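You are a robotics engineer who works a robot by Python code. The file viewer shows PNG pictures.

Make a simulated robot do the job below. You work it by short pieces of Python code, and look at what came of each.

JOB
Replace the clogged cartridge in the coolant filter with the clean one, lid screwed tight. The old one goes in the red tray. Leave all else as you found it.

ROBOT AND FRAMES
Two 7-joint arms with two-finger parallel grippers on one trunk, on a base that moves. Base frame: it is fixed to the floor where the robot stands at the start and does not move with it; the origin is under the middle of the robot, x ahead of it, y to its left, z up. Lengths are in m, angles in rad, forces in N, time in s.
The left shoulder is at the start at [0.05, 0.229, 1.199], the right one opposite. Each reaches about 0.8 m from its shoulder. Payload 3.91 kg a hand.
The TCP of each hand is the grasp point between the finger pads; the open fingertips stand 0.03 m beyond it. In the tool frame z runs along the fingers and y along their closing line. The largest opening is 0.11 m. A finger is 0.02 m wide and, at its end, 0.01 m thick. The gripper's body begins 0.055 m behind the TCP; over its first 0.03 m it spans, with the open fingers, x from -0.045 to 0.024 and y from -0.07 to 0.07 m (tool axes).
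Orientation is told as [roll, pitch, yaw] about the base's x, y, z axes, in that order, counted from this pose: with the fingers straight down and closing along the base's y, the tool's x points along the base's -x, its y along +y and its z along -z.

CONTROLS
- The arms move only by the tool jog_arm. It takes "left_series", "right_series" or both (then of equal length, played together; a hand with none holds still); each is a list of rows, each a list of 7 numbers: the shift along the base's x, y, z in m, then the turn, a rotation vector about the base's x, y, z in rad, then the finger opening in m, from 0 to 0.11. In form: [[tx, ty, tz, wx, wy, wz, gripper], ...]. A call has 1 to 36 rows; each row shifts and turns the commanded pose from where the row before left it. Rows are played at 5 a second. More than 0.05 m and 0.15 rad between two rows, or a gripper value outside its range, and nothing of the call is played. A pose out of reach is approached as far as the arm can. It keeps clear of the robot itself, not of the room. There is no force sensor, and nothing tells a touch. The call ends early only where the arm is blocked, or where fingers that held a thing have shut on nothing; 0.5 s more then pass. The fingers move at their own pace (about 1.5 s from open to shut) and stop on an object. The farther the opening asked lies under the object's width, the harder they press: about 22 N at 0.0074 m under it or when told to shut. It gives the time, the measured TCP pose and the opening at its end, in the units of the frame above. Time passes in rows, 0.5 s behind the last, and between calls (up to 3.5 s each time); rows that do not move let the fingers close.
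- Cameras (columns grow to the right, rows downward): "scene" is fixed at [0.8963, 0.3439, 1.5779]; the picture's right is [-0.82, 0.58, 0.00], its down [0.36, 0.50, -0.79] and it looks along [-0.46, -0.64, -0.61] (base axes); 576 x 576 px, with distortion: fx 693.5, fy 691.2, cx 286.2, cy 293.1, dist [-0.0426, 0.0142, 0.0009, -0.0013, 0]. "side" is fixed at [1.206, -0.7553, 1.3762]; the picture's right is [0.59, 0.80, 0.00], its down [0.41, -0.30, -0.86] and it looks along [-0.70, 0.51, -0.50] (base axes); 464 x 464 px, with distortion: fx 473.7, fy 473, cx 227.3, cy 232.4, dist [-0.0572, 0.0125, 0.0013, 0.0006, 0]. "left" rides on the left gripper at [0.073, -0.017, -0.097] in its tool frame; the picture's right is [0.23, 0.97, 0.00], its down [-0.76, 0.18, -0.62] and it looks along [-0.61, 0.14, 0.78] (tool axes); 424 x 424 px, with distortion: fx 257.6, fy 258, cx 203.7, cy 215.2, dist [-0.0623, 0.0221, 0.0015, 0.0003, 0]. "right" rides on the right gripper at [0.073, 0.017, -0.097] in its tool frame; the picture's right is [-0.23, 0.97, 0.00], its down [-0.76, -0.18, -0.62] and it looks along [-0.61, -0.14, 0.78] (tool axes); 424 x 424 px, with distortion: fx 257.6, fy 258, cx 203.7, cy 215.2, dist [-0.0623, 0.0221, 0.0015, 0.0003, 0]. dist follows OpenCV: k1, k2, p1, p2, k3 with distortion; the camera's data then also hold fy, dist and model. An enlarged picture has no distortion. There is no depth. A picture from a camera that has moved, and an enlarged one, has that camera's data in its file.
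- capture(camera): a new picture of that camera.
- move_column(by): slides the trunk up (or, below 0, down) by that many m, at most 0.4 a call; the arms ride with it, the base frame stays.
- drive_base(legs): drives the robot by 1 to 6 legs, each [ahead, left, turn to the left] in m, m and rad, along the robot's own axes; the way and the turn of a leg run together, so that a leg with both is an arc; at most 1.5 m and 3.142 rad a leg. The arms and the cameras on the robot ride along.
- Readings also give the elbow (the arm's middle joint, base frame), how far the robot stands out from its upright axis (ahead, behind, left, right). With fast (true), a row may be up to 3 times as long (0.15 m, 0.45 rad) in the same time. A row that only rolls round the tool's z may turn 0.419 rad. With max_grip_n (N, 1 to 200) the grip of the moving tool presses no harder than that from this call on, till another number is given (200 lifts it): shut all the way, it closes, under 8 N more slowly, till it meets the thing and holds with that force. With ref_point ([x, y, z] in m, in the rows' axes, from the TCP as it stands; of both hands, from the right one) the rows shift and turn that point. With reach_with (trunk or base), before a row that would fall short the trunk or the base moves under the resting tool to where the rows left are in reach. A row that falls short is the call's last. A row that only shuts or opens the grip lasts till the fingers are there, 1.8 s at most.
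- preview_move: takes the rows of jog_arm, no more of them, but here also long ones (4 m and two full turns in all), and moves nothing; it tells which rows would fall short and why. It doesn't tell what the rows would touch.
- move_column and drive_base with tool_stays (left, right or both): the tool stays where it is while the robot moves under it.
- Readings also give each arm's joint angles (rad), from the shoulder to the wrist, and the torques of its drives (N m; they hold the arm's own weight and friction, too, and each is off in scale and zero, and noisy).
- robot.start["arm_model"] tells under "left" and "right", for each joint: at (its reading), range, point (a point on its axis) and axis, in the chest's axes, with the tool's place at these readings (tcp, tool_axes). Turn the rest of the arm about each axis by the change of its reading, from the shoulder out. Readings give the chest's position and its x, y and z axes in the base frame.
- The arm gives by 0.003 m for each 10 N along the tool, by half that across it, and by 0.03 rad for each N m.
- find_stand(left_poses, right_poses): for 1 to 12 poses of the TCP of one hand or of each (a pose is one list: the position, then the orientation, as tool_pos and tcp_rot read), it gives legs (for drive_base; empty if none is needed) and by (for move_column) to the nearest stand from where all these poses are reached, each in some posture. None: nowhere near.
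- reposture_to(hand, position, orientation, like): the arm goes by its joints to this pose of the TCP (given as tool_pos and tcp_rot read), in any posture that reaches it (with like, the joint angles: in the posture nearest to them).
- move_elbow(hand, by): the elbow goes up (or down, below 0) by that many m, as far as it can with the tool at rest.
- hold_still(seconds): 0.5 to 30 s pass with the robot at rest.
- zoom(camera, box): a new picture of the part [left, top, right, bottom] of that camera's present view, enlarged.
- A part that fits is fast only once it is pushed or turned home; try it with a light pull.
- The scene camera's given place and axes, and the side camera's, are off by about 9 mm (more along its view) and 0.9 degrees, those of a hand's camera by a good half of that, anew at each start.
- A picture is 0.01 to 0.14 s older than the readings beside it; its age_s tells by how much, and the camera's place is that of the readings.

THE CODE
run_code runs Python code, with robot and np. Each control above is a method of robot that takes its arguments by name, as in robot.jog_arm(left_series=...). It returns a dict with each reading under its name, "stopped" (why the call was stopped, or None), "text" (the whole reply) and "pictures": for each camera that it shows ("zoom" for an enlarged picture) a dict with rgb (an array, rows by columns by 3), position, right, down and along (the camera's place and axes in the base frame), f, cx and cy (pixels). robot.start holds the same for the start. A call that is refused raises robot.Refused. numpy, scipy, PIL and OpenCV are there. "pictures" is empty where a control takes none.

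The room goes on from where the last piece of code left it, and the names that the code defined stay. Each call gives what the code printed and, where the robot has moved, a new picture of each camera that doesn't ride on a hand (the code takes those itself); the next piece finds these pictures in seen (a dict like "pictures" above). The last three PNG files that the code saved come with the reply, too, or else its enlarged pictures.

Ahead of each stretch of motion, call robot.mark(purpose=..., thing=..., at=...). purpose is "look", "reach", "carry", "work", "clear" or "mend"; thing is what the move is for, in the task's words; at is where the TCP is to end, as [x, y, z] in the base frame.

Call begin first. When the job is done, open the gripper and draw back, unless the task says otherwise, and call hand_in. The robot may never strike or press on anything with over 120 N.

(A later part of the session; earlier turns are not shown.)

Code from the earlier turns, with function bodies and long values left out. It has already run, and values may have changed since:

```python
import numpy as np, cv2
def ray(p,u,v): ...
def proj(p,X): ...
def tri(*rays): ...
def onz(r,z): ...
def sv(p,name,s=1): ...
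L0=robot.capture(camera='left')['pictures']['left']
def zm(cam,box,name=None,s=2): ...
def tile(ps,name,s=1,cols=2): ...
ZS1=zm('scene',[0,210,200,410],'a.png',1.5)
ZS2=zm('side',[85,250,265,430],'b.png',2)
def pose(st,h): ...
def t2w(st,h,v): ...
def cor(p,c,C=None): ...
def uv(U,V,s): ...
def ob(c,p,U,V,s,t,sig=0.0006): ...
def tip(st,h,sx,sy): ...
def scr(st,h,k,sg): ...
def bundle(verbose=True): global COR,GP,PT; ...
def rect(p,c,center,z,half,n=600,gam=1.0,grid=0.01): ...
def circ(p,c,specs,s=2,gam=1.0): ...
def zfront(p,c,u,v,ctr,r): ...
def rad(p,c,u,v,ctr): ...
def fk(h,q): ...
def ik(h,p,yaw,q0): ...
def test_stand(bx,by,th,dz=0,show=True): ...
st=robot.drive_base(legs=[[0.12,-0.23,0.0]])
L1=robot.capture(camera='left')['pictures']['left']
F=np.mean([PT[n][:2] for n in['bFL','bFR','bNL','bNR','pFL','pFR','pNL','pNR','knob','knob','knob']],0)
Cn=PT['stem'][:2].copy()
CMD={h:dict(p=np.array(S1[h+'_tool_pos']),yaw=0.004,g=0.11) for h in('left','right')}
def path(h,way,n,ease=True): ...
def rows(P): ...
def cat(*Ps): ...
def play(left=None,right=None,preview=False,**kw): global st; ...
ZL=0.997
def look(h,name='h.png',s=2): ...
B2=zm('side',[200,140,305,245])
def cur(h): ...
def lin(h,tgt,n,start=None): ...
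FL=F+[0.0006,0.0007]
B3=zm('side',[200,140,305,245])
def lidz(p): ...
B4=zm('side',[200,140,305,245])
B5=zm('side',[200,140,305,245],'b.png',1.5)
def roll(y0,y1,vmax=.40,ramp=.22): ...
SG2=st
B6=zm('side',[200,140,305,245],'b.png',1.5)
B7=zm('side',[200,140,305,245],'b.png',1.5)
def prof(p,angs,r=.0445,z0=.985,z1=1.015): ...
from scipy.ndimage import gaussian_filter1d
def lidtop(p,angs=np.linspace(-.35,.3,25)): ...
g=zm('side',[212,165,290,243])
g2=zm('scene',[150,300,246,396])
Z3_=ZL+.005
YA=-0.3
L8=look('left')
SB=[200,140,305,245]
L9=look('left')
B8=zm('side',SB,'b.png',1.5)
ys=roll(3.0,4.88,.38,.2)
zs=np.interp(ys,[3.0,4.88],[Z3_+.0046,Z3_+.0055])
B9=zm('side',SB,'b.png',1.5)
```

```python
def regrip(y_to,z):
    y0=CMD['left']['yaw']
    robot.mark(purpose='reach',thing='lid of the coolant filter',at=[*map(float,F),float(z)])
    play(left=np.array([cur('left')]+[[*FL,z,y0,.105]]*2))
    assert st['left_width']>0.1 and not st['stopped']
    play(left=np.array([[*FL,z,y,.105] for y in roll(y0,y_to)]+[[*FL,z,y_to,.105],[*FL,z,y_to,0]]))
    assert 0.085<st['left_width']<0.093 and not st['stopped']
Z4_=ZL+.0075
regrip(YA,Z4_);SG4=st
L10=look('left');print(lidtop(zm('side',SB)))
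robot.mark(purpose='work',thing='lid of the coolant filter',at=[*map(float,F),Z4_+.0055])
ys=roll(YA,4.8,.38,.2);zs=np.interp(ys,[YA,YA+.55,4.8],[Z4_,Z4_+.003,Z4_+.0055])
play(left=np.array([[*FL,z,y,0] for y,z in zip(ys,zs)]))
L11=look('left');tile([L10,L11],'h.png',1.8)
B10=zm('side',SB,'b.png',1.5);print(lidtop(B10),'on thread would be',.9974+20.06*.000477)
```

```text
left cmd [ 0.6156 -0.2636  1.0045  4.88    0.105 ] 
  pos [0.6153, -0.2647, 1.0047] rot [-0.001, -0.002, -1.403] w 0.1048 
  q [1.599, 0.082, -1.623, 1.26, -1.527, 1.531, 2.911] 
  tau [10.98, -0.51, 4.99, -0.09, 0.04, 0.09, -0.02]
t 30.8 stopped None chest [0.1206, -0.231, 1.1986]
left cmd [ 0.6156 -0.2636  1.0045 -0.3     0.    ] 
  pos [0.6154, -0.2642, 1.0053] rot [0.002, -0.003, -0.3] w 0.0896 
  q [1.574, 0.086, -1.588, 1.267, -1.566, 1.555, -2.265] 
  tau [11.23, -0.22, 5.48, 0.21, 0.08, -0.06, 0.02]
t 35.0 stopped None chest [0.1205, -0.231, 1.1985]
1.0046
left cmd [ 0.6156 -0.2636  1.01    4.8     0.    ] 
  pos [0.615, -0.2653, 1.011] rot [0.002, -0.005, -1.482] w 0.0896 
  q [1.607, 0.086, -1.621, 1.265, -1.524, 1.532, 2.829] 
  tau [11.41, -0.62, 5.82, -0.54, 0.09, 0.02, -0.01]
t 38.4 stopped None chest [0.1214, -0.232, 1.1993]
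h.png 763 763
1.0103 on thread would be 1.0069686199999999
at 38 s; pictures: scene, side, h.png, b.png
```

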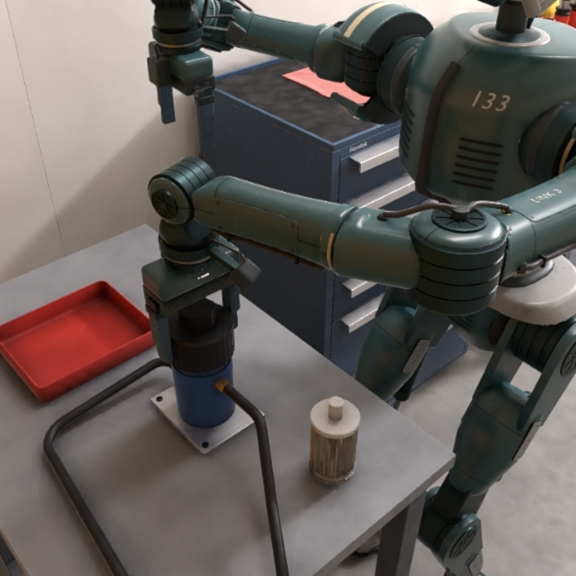

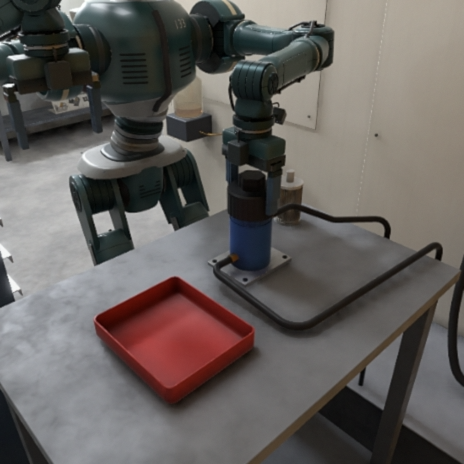

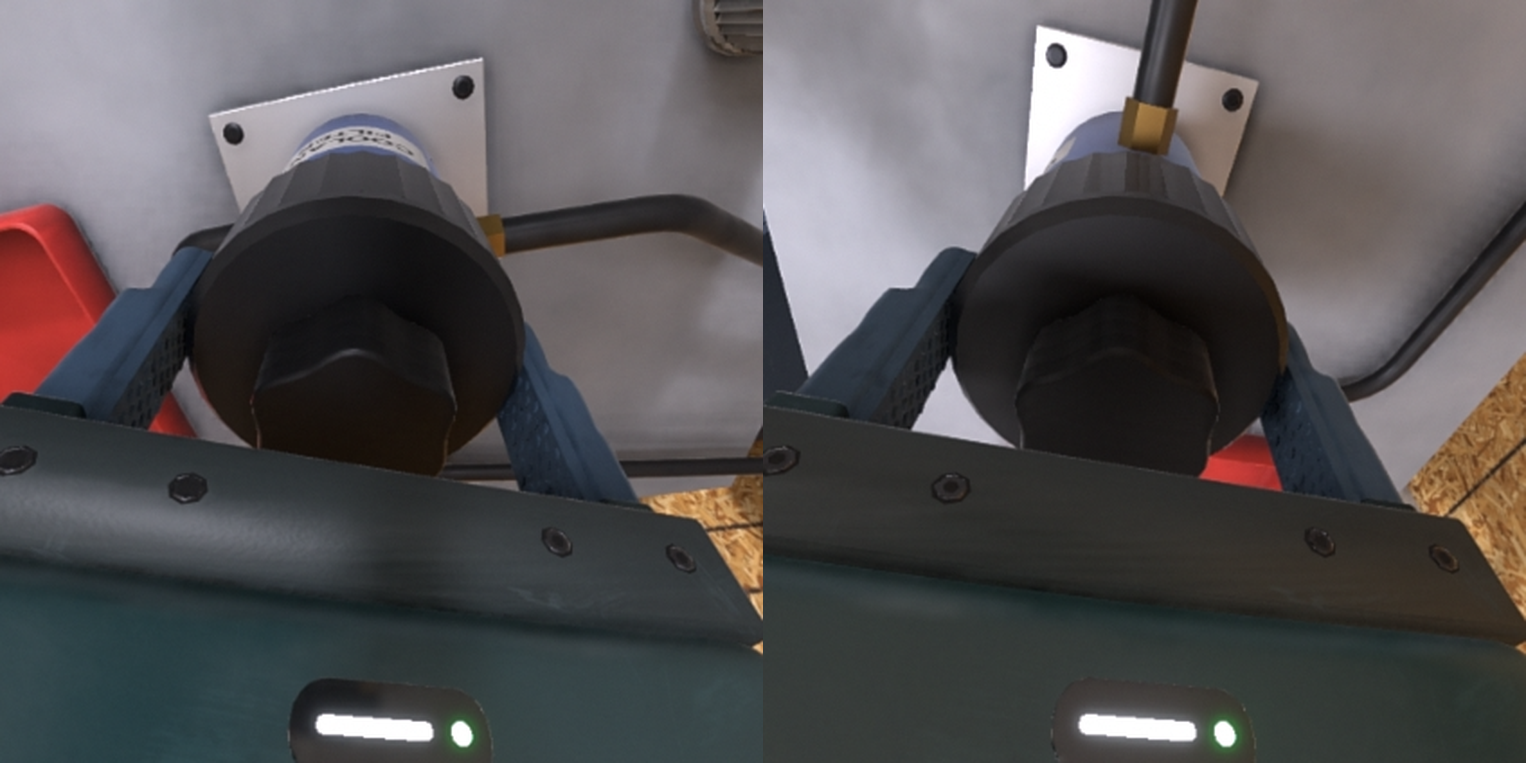

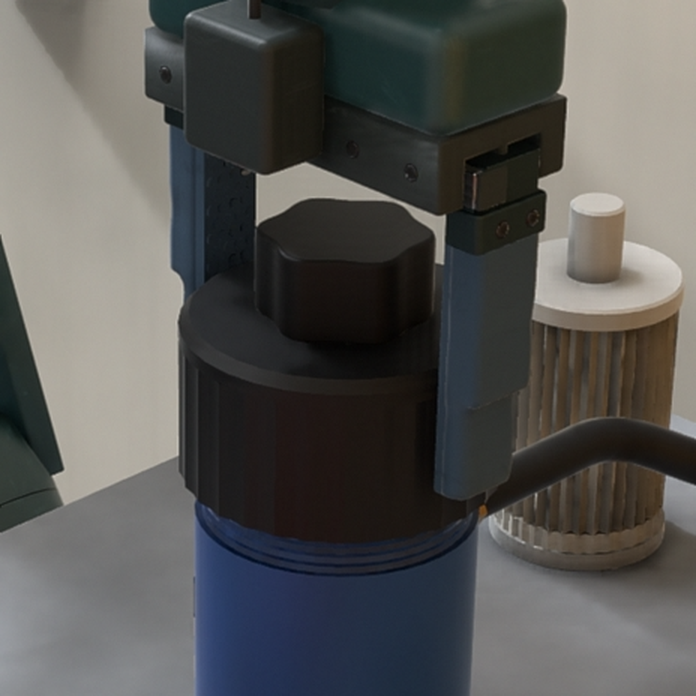

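```python
print('tank/wall corner',tri(ray(cor(L0,'left'),*uv(655,135,2)),ray(cor(L1,'left'),*uv(838,92,2))))
LIDFREE=cur('left').copy();print(LIDFREE)
PARK=[0.52,0.13,1.085]
PL=path('left',[(*FL,1.05,4.8,0),(0.605,-0.21,1.083,4.8,0),(*PARK,4.8,0)],18)
YR=-0.4
PR=path('right',[(0.585,-0.31,1.12,YR+.05,.045),(*F,1.07,YR,.036)],13)
PR=np.vstack([PR[:1]]*6+[PR])
print(np.round([np.linalg.norm(PL[min(i,18),:2]-PR[i,:2]) for i in range(len(PR))],3));print(PL[:8])
play(left=PL,right=PR,preview=True)
```

```text
tank/wall corner (array([0.3763, 0.4241, 0.3448]), [0.0005908390214329314, 0.0005908390214330874])
[ 0.6156 -0.2636  1.01    4.8     0.    ]
[0.31  0.31  0.31  0.311 0.327 0.351 0.374 0.384 0.39  0.392 0.392 0.392
 0.392 0.394 0.396 0.4   0.404 0.408 0.412 0.406]
[[ 0.6156 -0.2636  1.01    4.8     0.    ]
 [ 0.6156 -0.2636  1.0233  4.8     0.    ]
 [ 0.6156 -0.2636  1.0401  4.8     0.    ]
 [ 0.6153 -0.2619  1.056   4.8     0.    ]
 [ 0.6117 -0.2432  1.0724  4.8     0.    ]
 [ 0.6058 -0.2137  1.0827  4.8     0.    ]
 [ 0.6001 -0.1871  1.0834  4.8     0.    ]
 [ 0.5938 -0.1587  1.0837  4.8     0.    ]]
left max step 0.03246458622986795 0.0
right max step 0.032544536141240726 0.046365259648289886
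every row is in reach
at 38 s; pictures: scene, side
```

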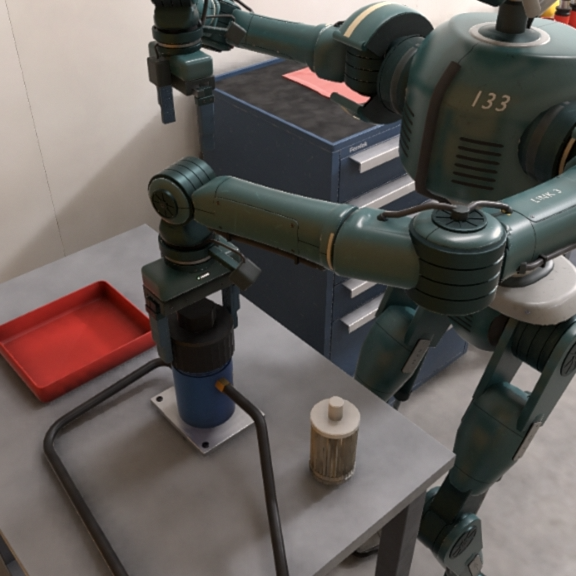

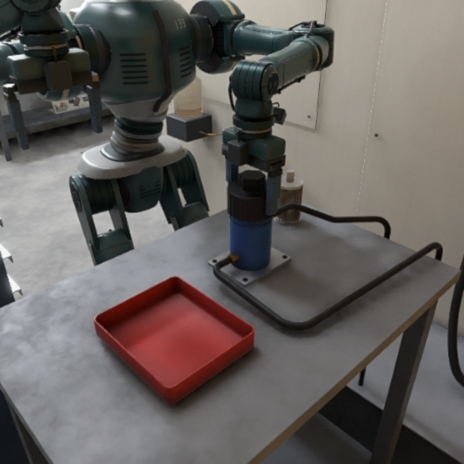

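```python
PARK=[0.55,0.12,1.09]
PL=path('left',[(*FL,1.058,4.8,0),(0.607,-0.21,1.088,4.8,0),(*PARK,4.8,0)],19)
robot.mark(purpose='carry',thing='lid of the coolant filter',at=PARK)
play(left=PL,right=PR);SH=st;print(st['left_elbow'])
R2=look('right')
C1=zm('scene',[145,290,255,400]);C2=zm('side',[210,160,290,240]);tile([C1,C2],'b.png',1.5)
```

```text
left cmd [0.55 0.12 1.09 4.8  0.  ] 
  pos [0.5496, 0.1202, 1.0907] rot [0.0, -0.004, -1.489] w 0.0896 
  q [1.754, 1.194, -1.532, 1.815, -1.452, 1.752, 2.283] 
  tau [7.82, -1.61, 5.75, -0.87, -0.02, -0.05, 0.0]
right cmd [ 0.615  -0.2643  1.07   -0.4     0.036 ] 
  pos [0.6145, -0.2647, 1.0698] rot [-0.005, -0.002, -0.393] w 0.0357 
  q [1.682, 0.286, -1.531, 1.422, -1.478, 1.662, -1.6] 
  tau [14.7, 1.13, 6.81, -0.47, -0.12, -0.15, -0.07]
t 42.7 stopped None chest [0.1204, -0.2314, 1.1977]
[0.3003, 0.2793, 1.2221]
b.png 864 864
at 43 s; pictures: scene, side, h.png, b.png
```

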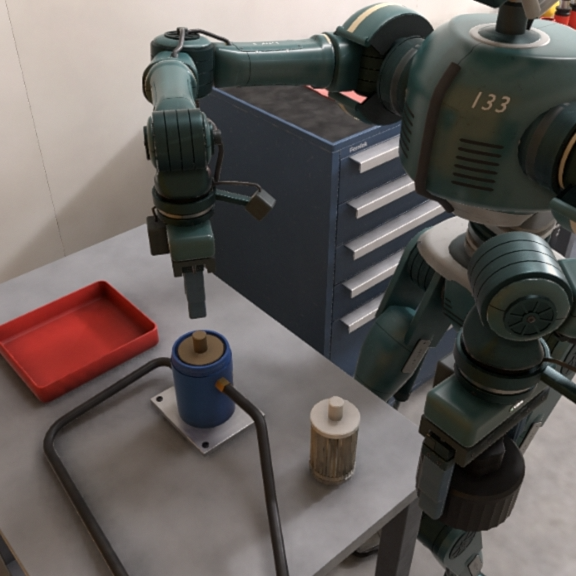

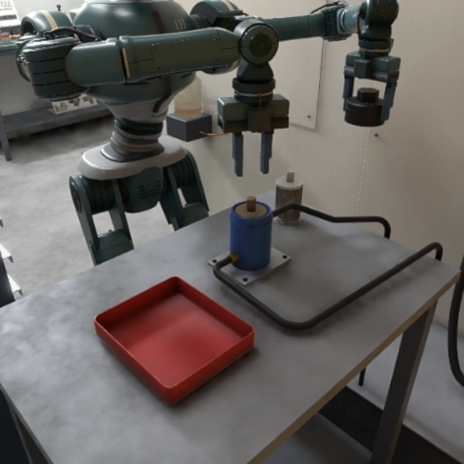

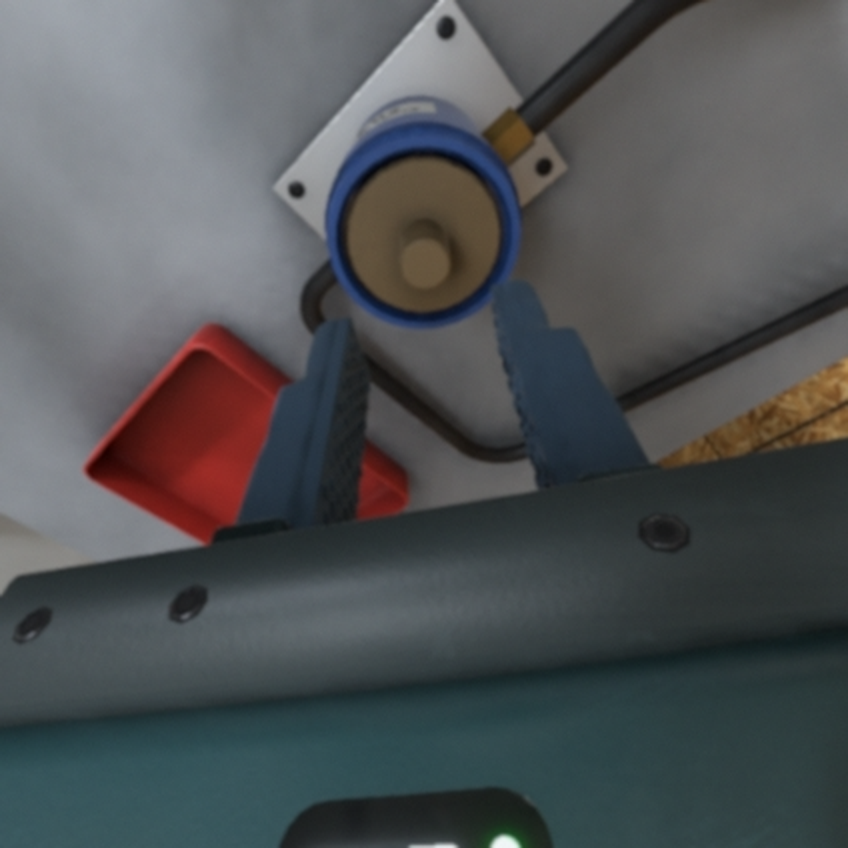

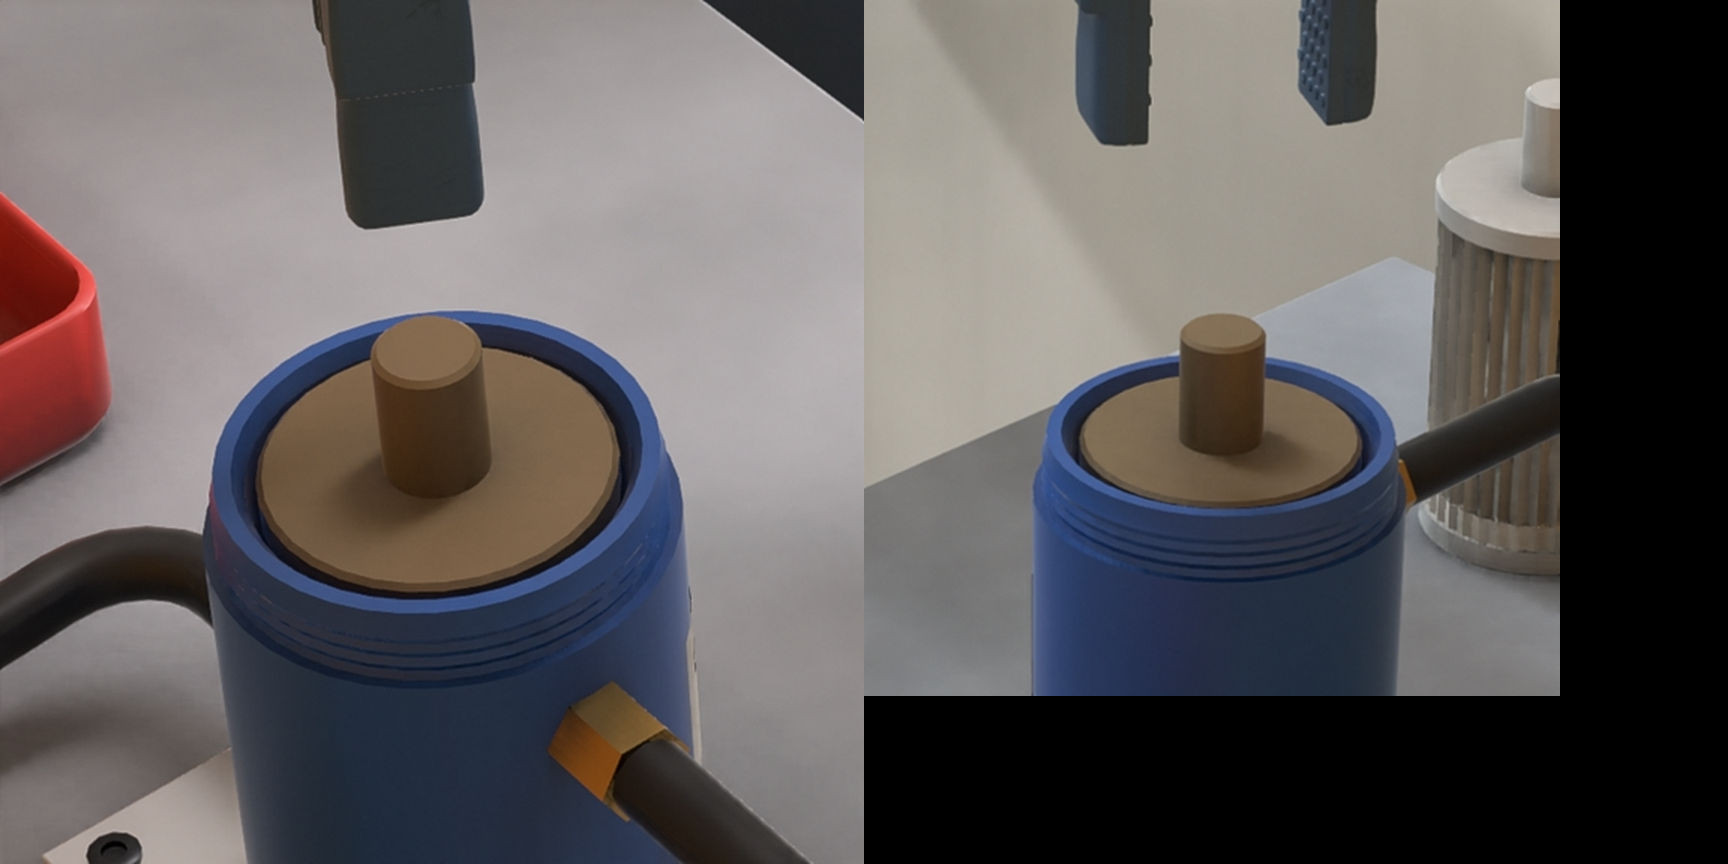

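```python
X,e=tri(ray(cor(C1,'scene'),*uv(426,348,1.5)),ray(cor(C2,'side'),*uv(1223-864,331,1.5)));print('old stem top',X,e);OLD=X
print(tri(ray(cor(C1,'scene'),*uv(426,348,1.5)),ray(cor(C2,'side'),*uv(1223-864,331,1.5)),ray(cor(R2,'right'),*uv(426,264,2))))
print('stem base',zfront(C1,'scene',*uv(437,497,1.5),F,.009),zfront(C2,'side',*uv(1221-864,455,1.5),F,.009))
print('rim r',rad(C1,'scene',*uv(213,475,1.5),F),rad(C1,'scene',*uv(660,445,1.5),F),'inner',rad(C1,'scene',*uv(232,475,1.5),F),rad(C1,'scene',*uv(642,445,1.5),F))
print('rim z',zfront(C1,'scene',*uv(445,613,1.5),F,.037),zfront(C2,'side',*uv(1221-864,516,1.5),F,.037))
print('tips',[(proj(cor(C2,'side'),t2w(SH,'right',[-GP[0],sy*(SH['right_width']/2+GP[1]),GP[2]]))+.5)*1.5-.5+[864,0] for sy in(-1,1)])
print('tips',[(proj(cor(C1,'scene'),t2w(SH,'right',[sx*.01,(SH['right_width']/2+.006),GP[2]]))+.5)*1.5-.5 for sx in(-1,1)])
for n,a,b in [('NR',(447,305),(54,350)),('FL',(172,767),(871,403))]:
    print(n,tri(ray(cor(ZS1,'scene'),*uv(*a,1.5)),ray(cor(ZS2,'side'),*uv(*b,2))))
# tray floor: where it meets the walls
for z in(.851,.854): print(z,onz(ray(cor(ZS2,'side'),*uv(700,370,2)),z),onz(ray(cor(ZS1,'scene'),*uv(200,485,1.5)),z))
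print('rims',onz(ray(cor(ZS2,'side'),*uv(700,283,2)),.884),onz(ray(cor(ZS1,'scene'),*uv(190,414,1.5)),.884))
```

```text
old stem top [ 0.615  -0.2643  0.9913] [0.00018062573568087151, 0.0001806257356808913]
(array([ 0.6147, -0.2638,  0.991 ]), [0.0006798702458597114, 0.0001912672746252149, 0.0006780795311139087])
stem base 0.966738342355844 0.9665274688775533
rim r 0.03668356891752639 -0.0367828420344542 inner 0.03363923208709793 -0.033807560046796914
rim z 0.9671797992748334 0.967309150207265
tips [array([[1148.2979,  143.2874]]), array([[1326.2119,  124.8964]])]
tips [array([[355.0298, 218.5697]]), array([[484.3953, 200.2447]])]
NR (array([ 0.626 , -0.5886,  0.8833]), [0.0006660929140699378, 0.0006660929140698703])
FL (array([ 0.7985, -0.4054,  0.8852]), [0.0004480902962502895, 0.0004480902962503672])
0.851 [ 0.7239 -0.4146  0.851 ] [ 0.7343 -0.5808  0.851 ]
0.854 [ 0.7267 -0.4166  0.854 ] [ 0.735 -0.577  0.854]
rims [ 0.7213 -0.4122  0.884 ] [ 0.7308 -0.5806  0.884 ]
at 43 s; pictures: none, as the robot has not moved
```

```python
ZC_=1.0005;FR=F+[0.0003,0.0003]
robot.mark(purpose='reach',thing='clogged cartridge',at=[*map(float,FR),ZC_])
P=path('right',[(*FR,ZC_,YR,.034)],6)
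play(right=np.vstack([P,P[-1],[*FR,ZC_,YR,0]]));SOG=st
R3=look('right');D1=zm('side',[210,160,290,240])
assert 0.012<st['right_width']<0.021
robot.mark(purpose='carry',thing='clogged cartridge',at=[0.705,-0.497,0.983])
play(right=lin('right',[*FR,ZC_+.004,YR,0],1))
R4=look('right');D2=zm('side',[210,160,290,240]);tile([R3,R4],'h.png',1.8);tile([D1,D2],'b.png',1.5)
```

```text
right cmd [ 0.6153 -0.264   1.0005 -0.4     0.    ] 
  pos [0.6166, -0.264, 0.9997] rot [-0.004, -0.004, -0.402] w 0.0171 
  q [1.569, 0.293, -1.597, 1.443, -1.573, 1.55, -1.587] 
  tau [15.24, -0.07, 6.88, -0.21, 0.03, -0.04, -0.09]
t 45.0 stopped None chest [0.1204, -0.2313, 1.1977]
right cmd [ 0.6153 -0.264   1.0045 -0.4     0.    ] 
  pos [0.6153, -0.2647, 1.0035] rot [-0.002, -0.004, -0.402] w 0.0171 
  q [1.576, 0.293, -1.592, 1.442, -1.566, 1.557, -1.587] 
  tau [16.12, 0.09, 7.37, -0.42, 0.03, 0.0, -0.09]
t 45.6 stopped None chest [0.1204, -0.2314, 1.1977]
h.png 763 763
b.png 696 696
at 46 s; pictures: scene, side, h.png, b.png
```

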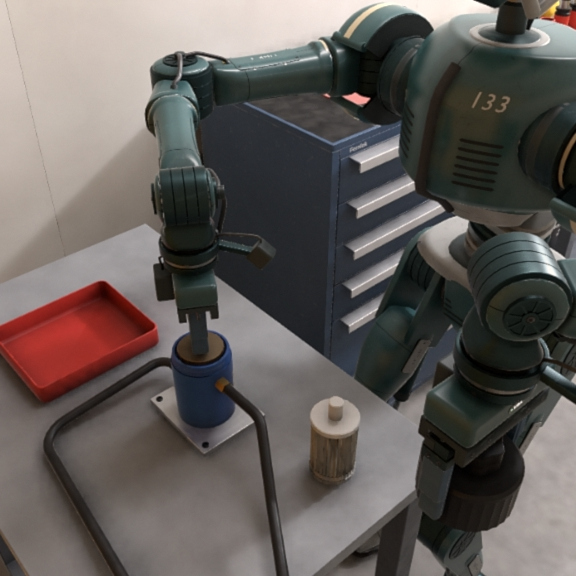

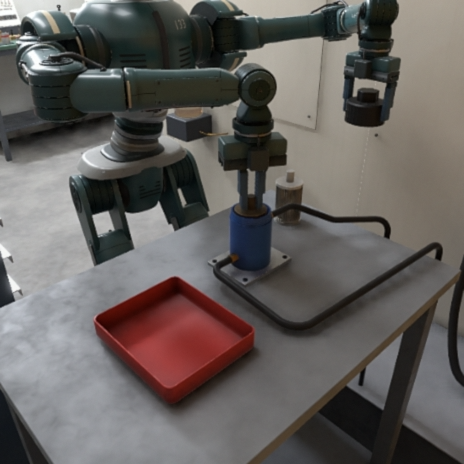

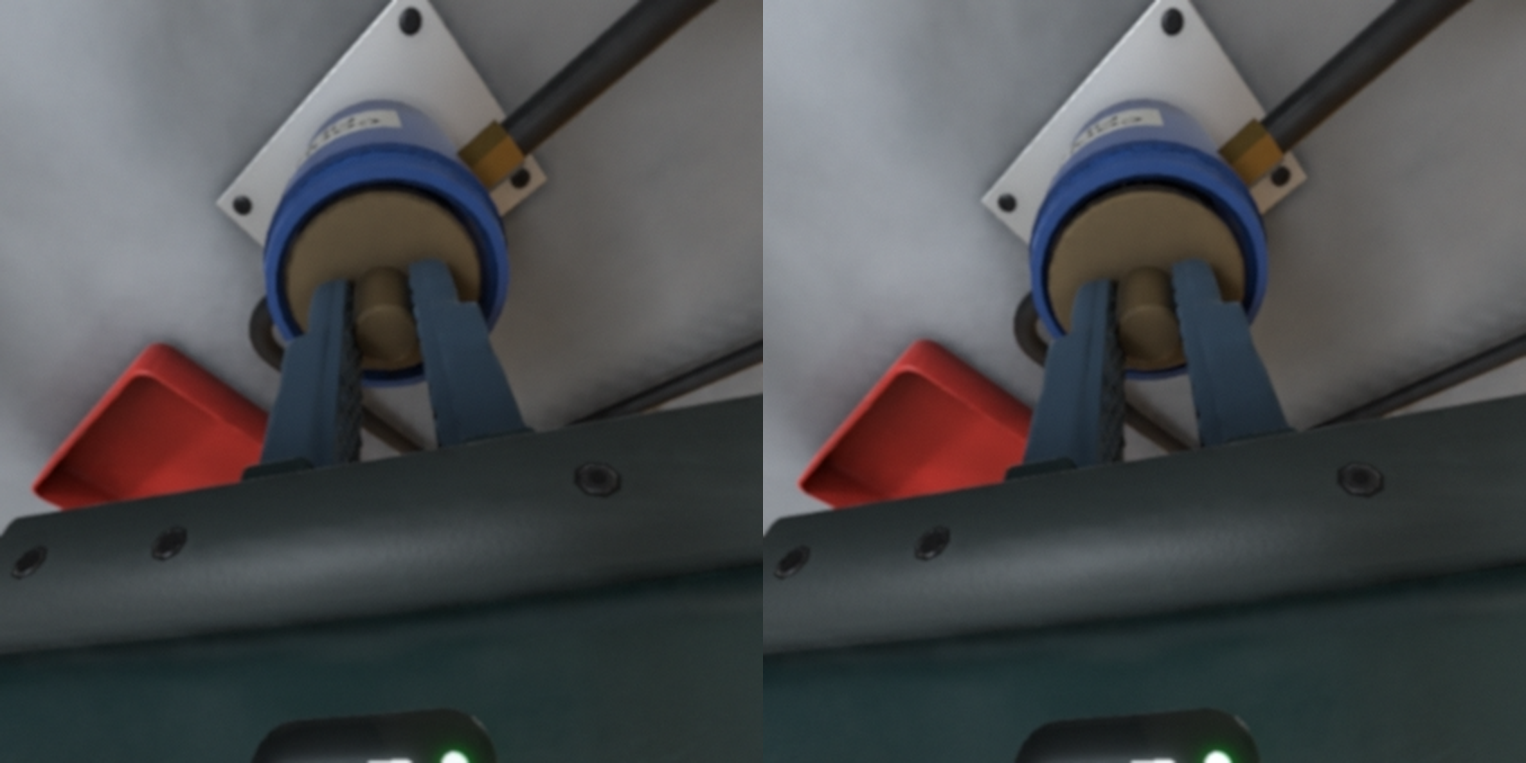

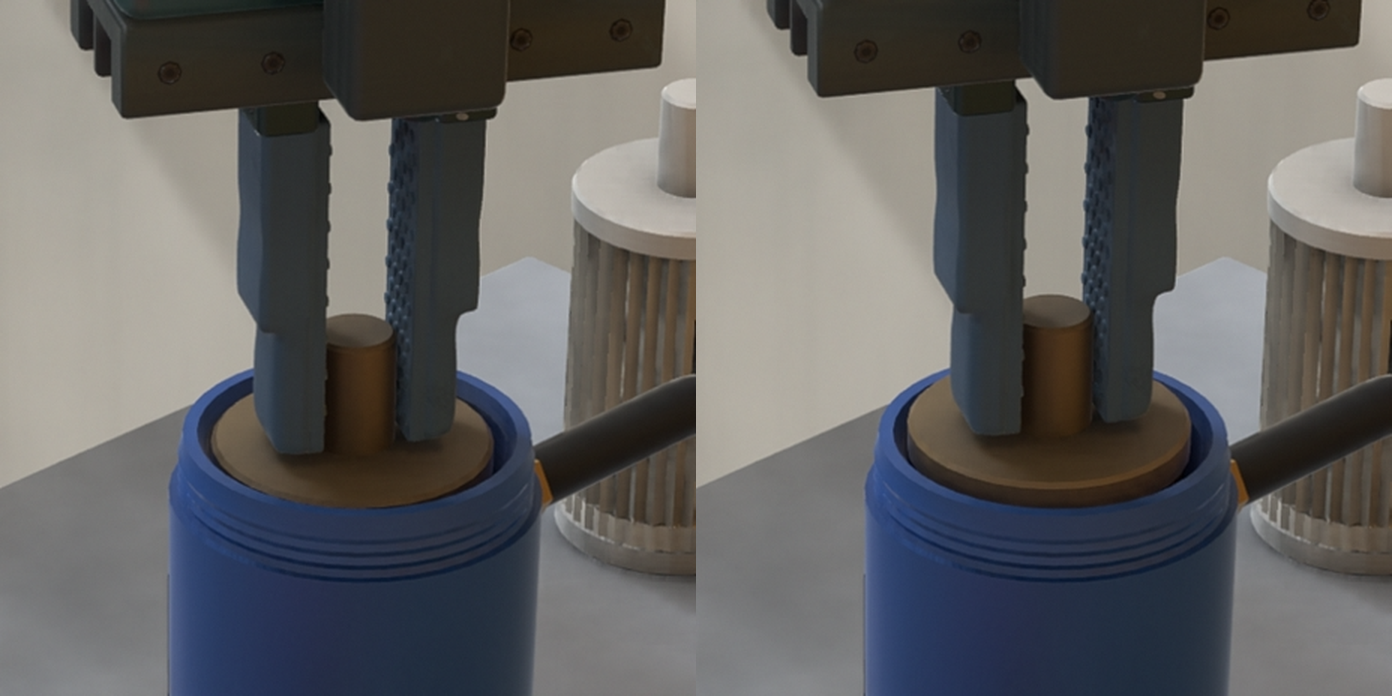

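```python
T=np.array([0.705,-0.497])
P=path('right',[(*FR,1.115,YR,0),(0.628,-0.30,1.131,YR,0),(0.66,-0.385,1.118,YR,0),(0.699,-0.482,1.06,YR,0),(*T,1.02,YR,0),(*T,0.992,YR,0)],24)
print(P[:13,:3])
r=robot.preview_move(right_series=rows(P))['text'];print(r)
if r.startswith('every row'):
    play(right=P)
    R5=look('right');E1=zm('scene',[10,235,160,385]);E2=zm('side',[115,255,235,375]);tile([E1,E2],'b.png',1.5)
    E3=zm('scene',[153,305,253,405],'c.png',1.2)
```

```text
[[ 0.6153 -0.264   1.0045]
 [ 0.6153 -0.264   1.0155]
 [ 0.6153 -0.264   1.0296]
 [ 0.6153 -0.264   1.0458]
 [ 0.6153 -0.264   1.0631]
 [ 0.6153 -0.264   1.0804]
 [ 0.6153 -0.264   1.0965]
 [ 0.6153 -0.264   1.1105]
 [ 0.6175 -0.2702  1.1221]
 [ 0.626  -0.2945  1.1306]
 [ 0.6339 -0.3161  1.1303]
 [ 0.6422 -0.3385  1.1277]
 [ 0.6508 -0.3611  1.1235]]
every row is in reach
right cmd [ 0.705 -0.497  0.992 -0.4    0.   ] 
  pos [0.7045, -0.4967, 0.9916] rot [0.0, -0.002, -0.403] w 0.0171 
  q [1.536, 0.639, -1.567, 1.154, -1.592, 1.545, -2.22] 
  tau [16.48, 0.58, 6.61, 0.37, -0.04, -0.09, -0.05]
t 50.8 stopped None chest [0.122, -0.231, 1.2006]
b.png 864 864
at 51 s; pictures: scene, side, h.png, b.png, c.png
```

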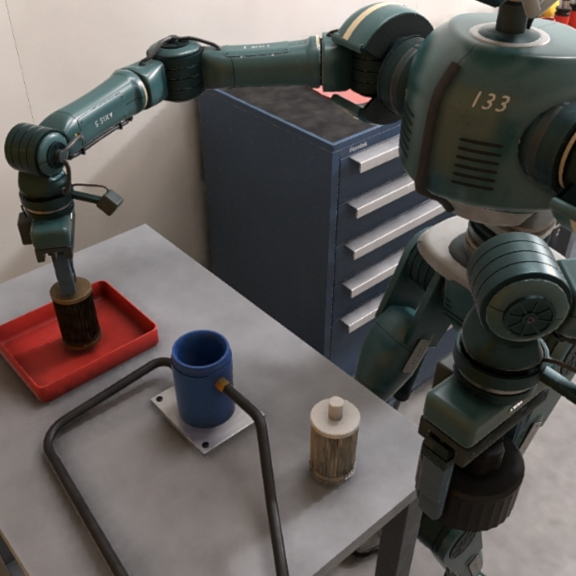

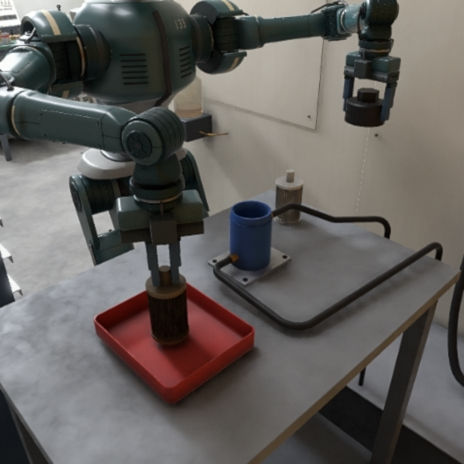

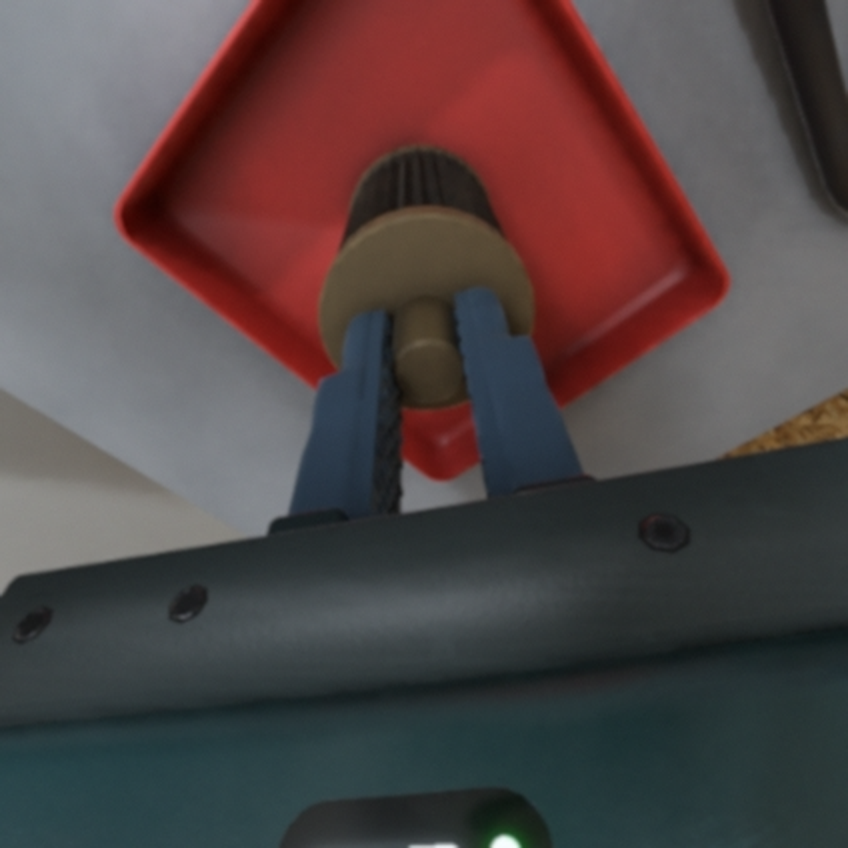

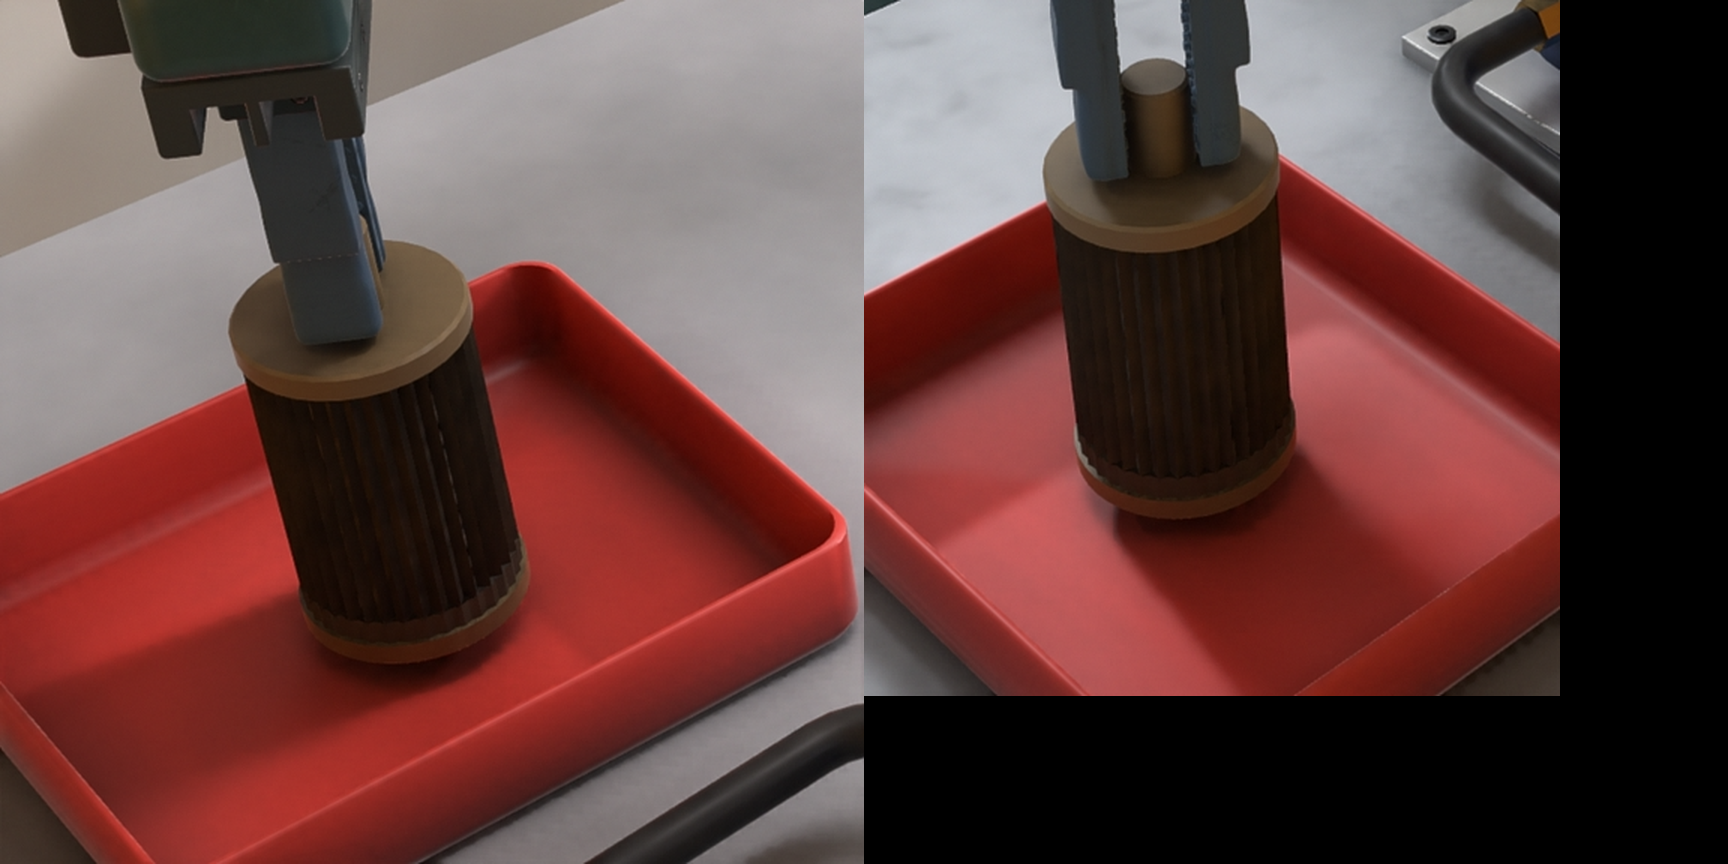

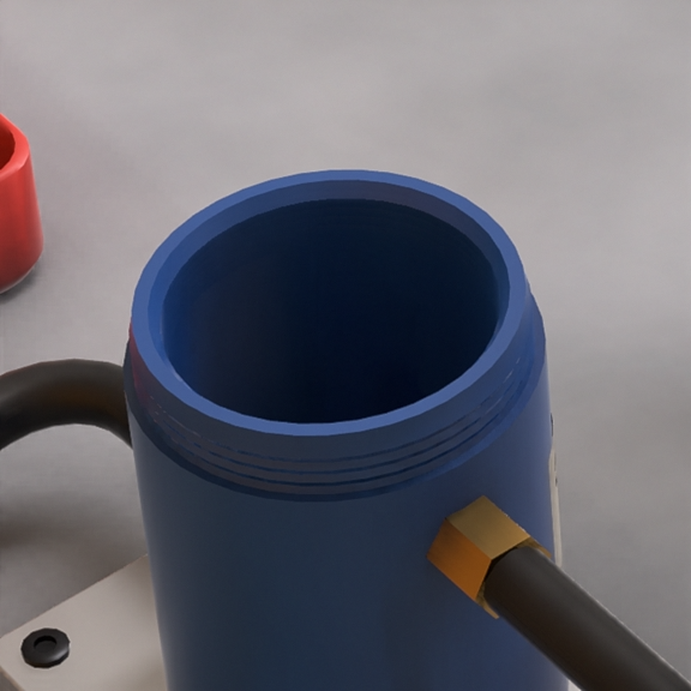

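```python
print(zfront(E2,'side',*uv(1180-864,519,1.5),T,.03),zfront(E1,'scene',*uv(400,664,1.5),T,.03))
play(right=lin('right',[*T,0.982,YR,0],2))
E4=zm('side',[115,255,235,375]);tile([E2,E4],'b.png',1.5)
```

```text
0.8634057238755134 0.8639205882395721
right cmd [ 0.705 -0.497  0.982 -0.4    0.   ] 
  pos [0.7042, -0.4974, 0.984] rot [0.0, -0.002, -0.403] w 0.0171 
  q [1.522, 0.635, -1.571, 1.148, -1.599, 1.531, -2.222] 
  tau [15.14, 0.36, 6.06, -0.12, -0.11, -0.15, -0.09]
t 51.5 stopped None chest [0.1219, -0.231, 1.2006]
b.png 696 696
at 51 s; pictures: scene, side, b.png
```

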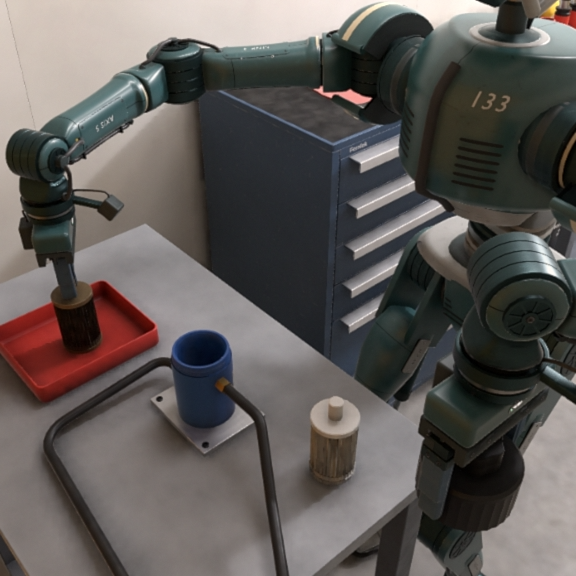

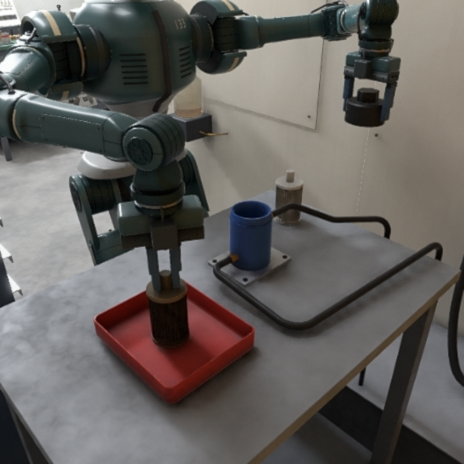

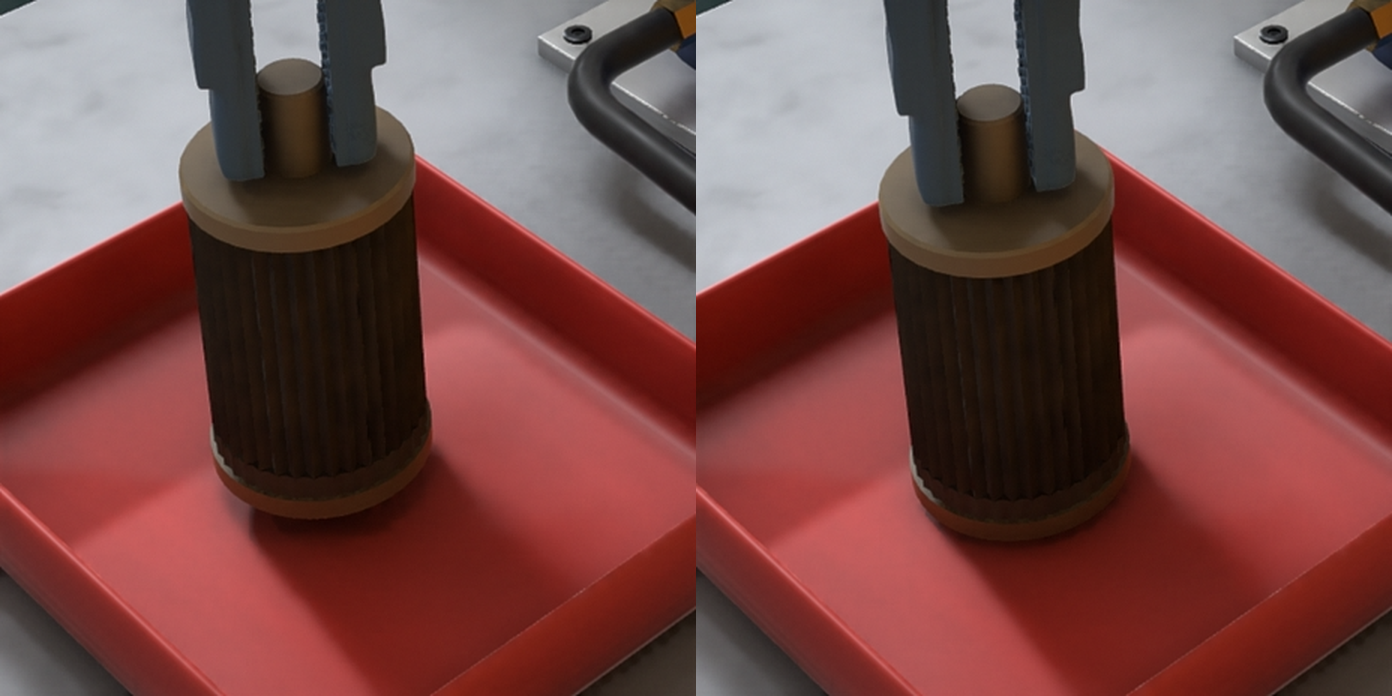

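```python
ZN=0.980
Popen=np.array([cur('right'),[*T,.983,YR,.036],[*T,.984,YR,.036]])
sav=dict(CMD['right']);CMD['right']=dict(p=Popen[-1,:3],yaw=YR,g=.036)
P=path('right',[(*T,1.018,YR,.036),(0.68,-0.44,1.05,YR,.036),(0.555,-0.14,1.05,YR,.036),(*Cn,1.015,YR,.036),(*Cn,ZN,YR,.036)],21)
CMD['right']=sav
r=robot.preview_move(right_series=rows(cat(Popen,P)))['text'];print(r)
if r.startswith('every row'):
    robot.mark(purpose='clear',thing='clogged cartridge',at=[*map(float,T),.984])
    play(right=Popen);assert st['right_width']>.03
    robot.mark(purpose='reach',thing='clean cartridge',at=[*map(float,Cn),ZN])
    play(right=P);SN=st
    R6=look('right');sv(circ(R6,'right',[(*Cn,.9709,.009),(*Cn,.946,.03)],2),'h.png')
    G1=zm('scene',[285,365,385,465]);G2=zm('side',[250,145,330,225]);tile([G1,G2],'b.png',1.5)
```

```text
every row is in reach
right cmd [ 0.705 -0.497  0.984 -0.4    0.036] 
  pos [0.7047, -0.498, 0.9841] rot [-0.002, -0.002, -0.403] w 0.0362 
  q [1.524, 0.635, -1.571, 1.145, -1.597, 1.531, -2.224] 
  tau [16.4, 1.04, 6.32, 0.31, -0.02, 0.0, -0.03]
t 52.3 stopped None chest [0.1219, -0.231, 1.2006]
right cmd [ 0.5318 -0.0872  0.98   -0.4     0.036 ] 
  pos [0.5303, -0.0884, 0.9791] rot [-0.002, -0.002, -0.403] w 0.0362 
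  q [1.531, -0.183, -1.623, 1.253, -1.595, 1.518, -1.295] 
  tau [14.04, -0.34, 6.85, -0.13, 0.02, -0.01, -0.07]
t 57.0 stopped None chest [0.1217, -0.2317, 1.2004]
b.png 864 864
at 57 s; pictures: scene, side, h.png, b.png
```

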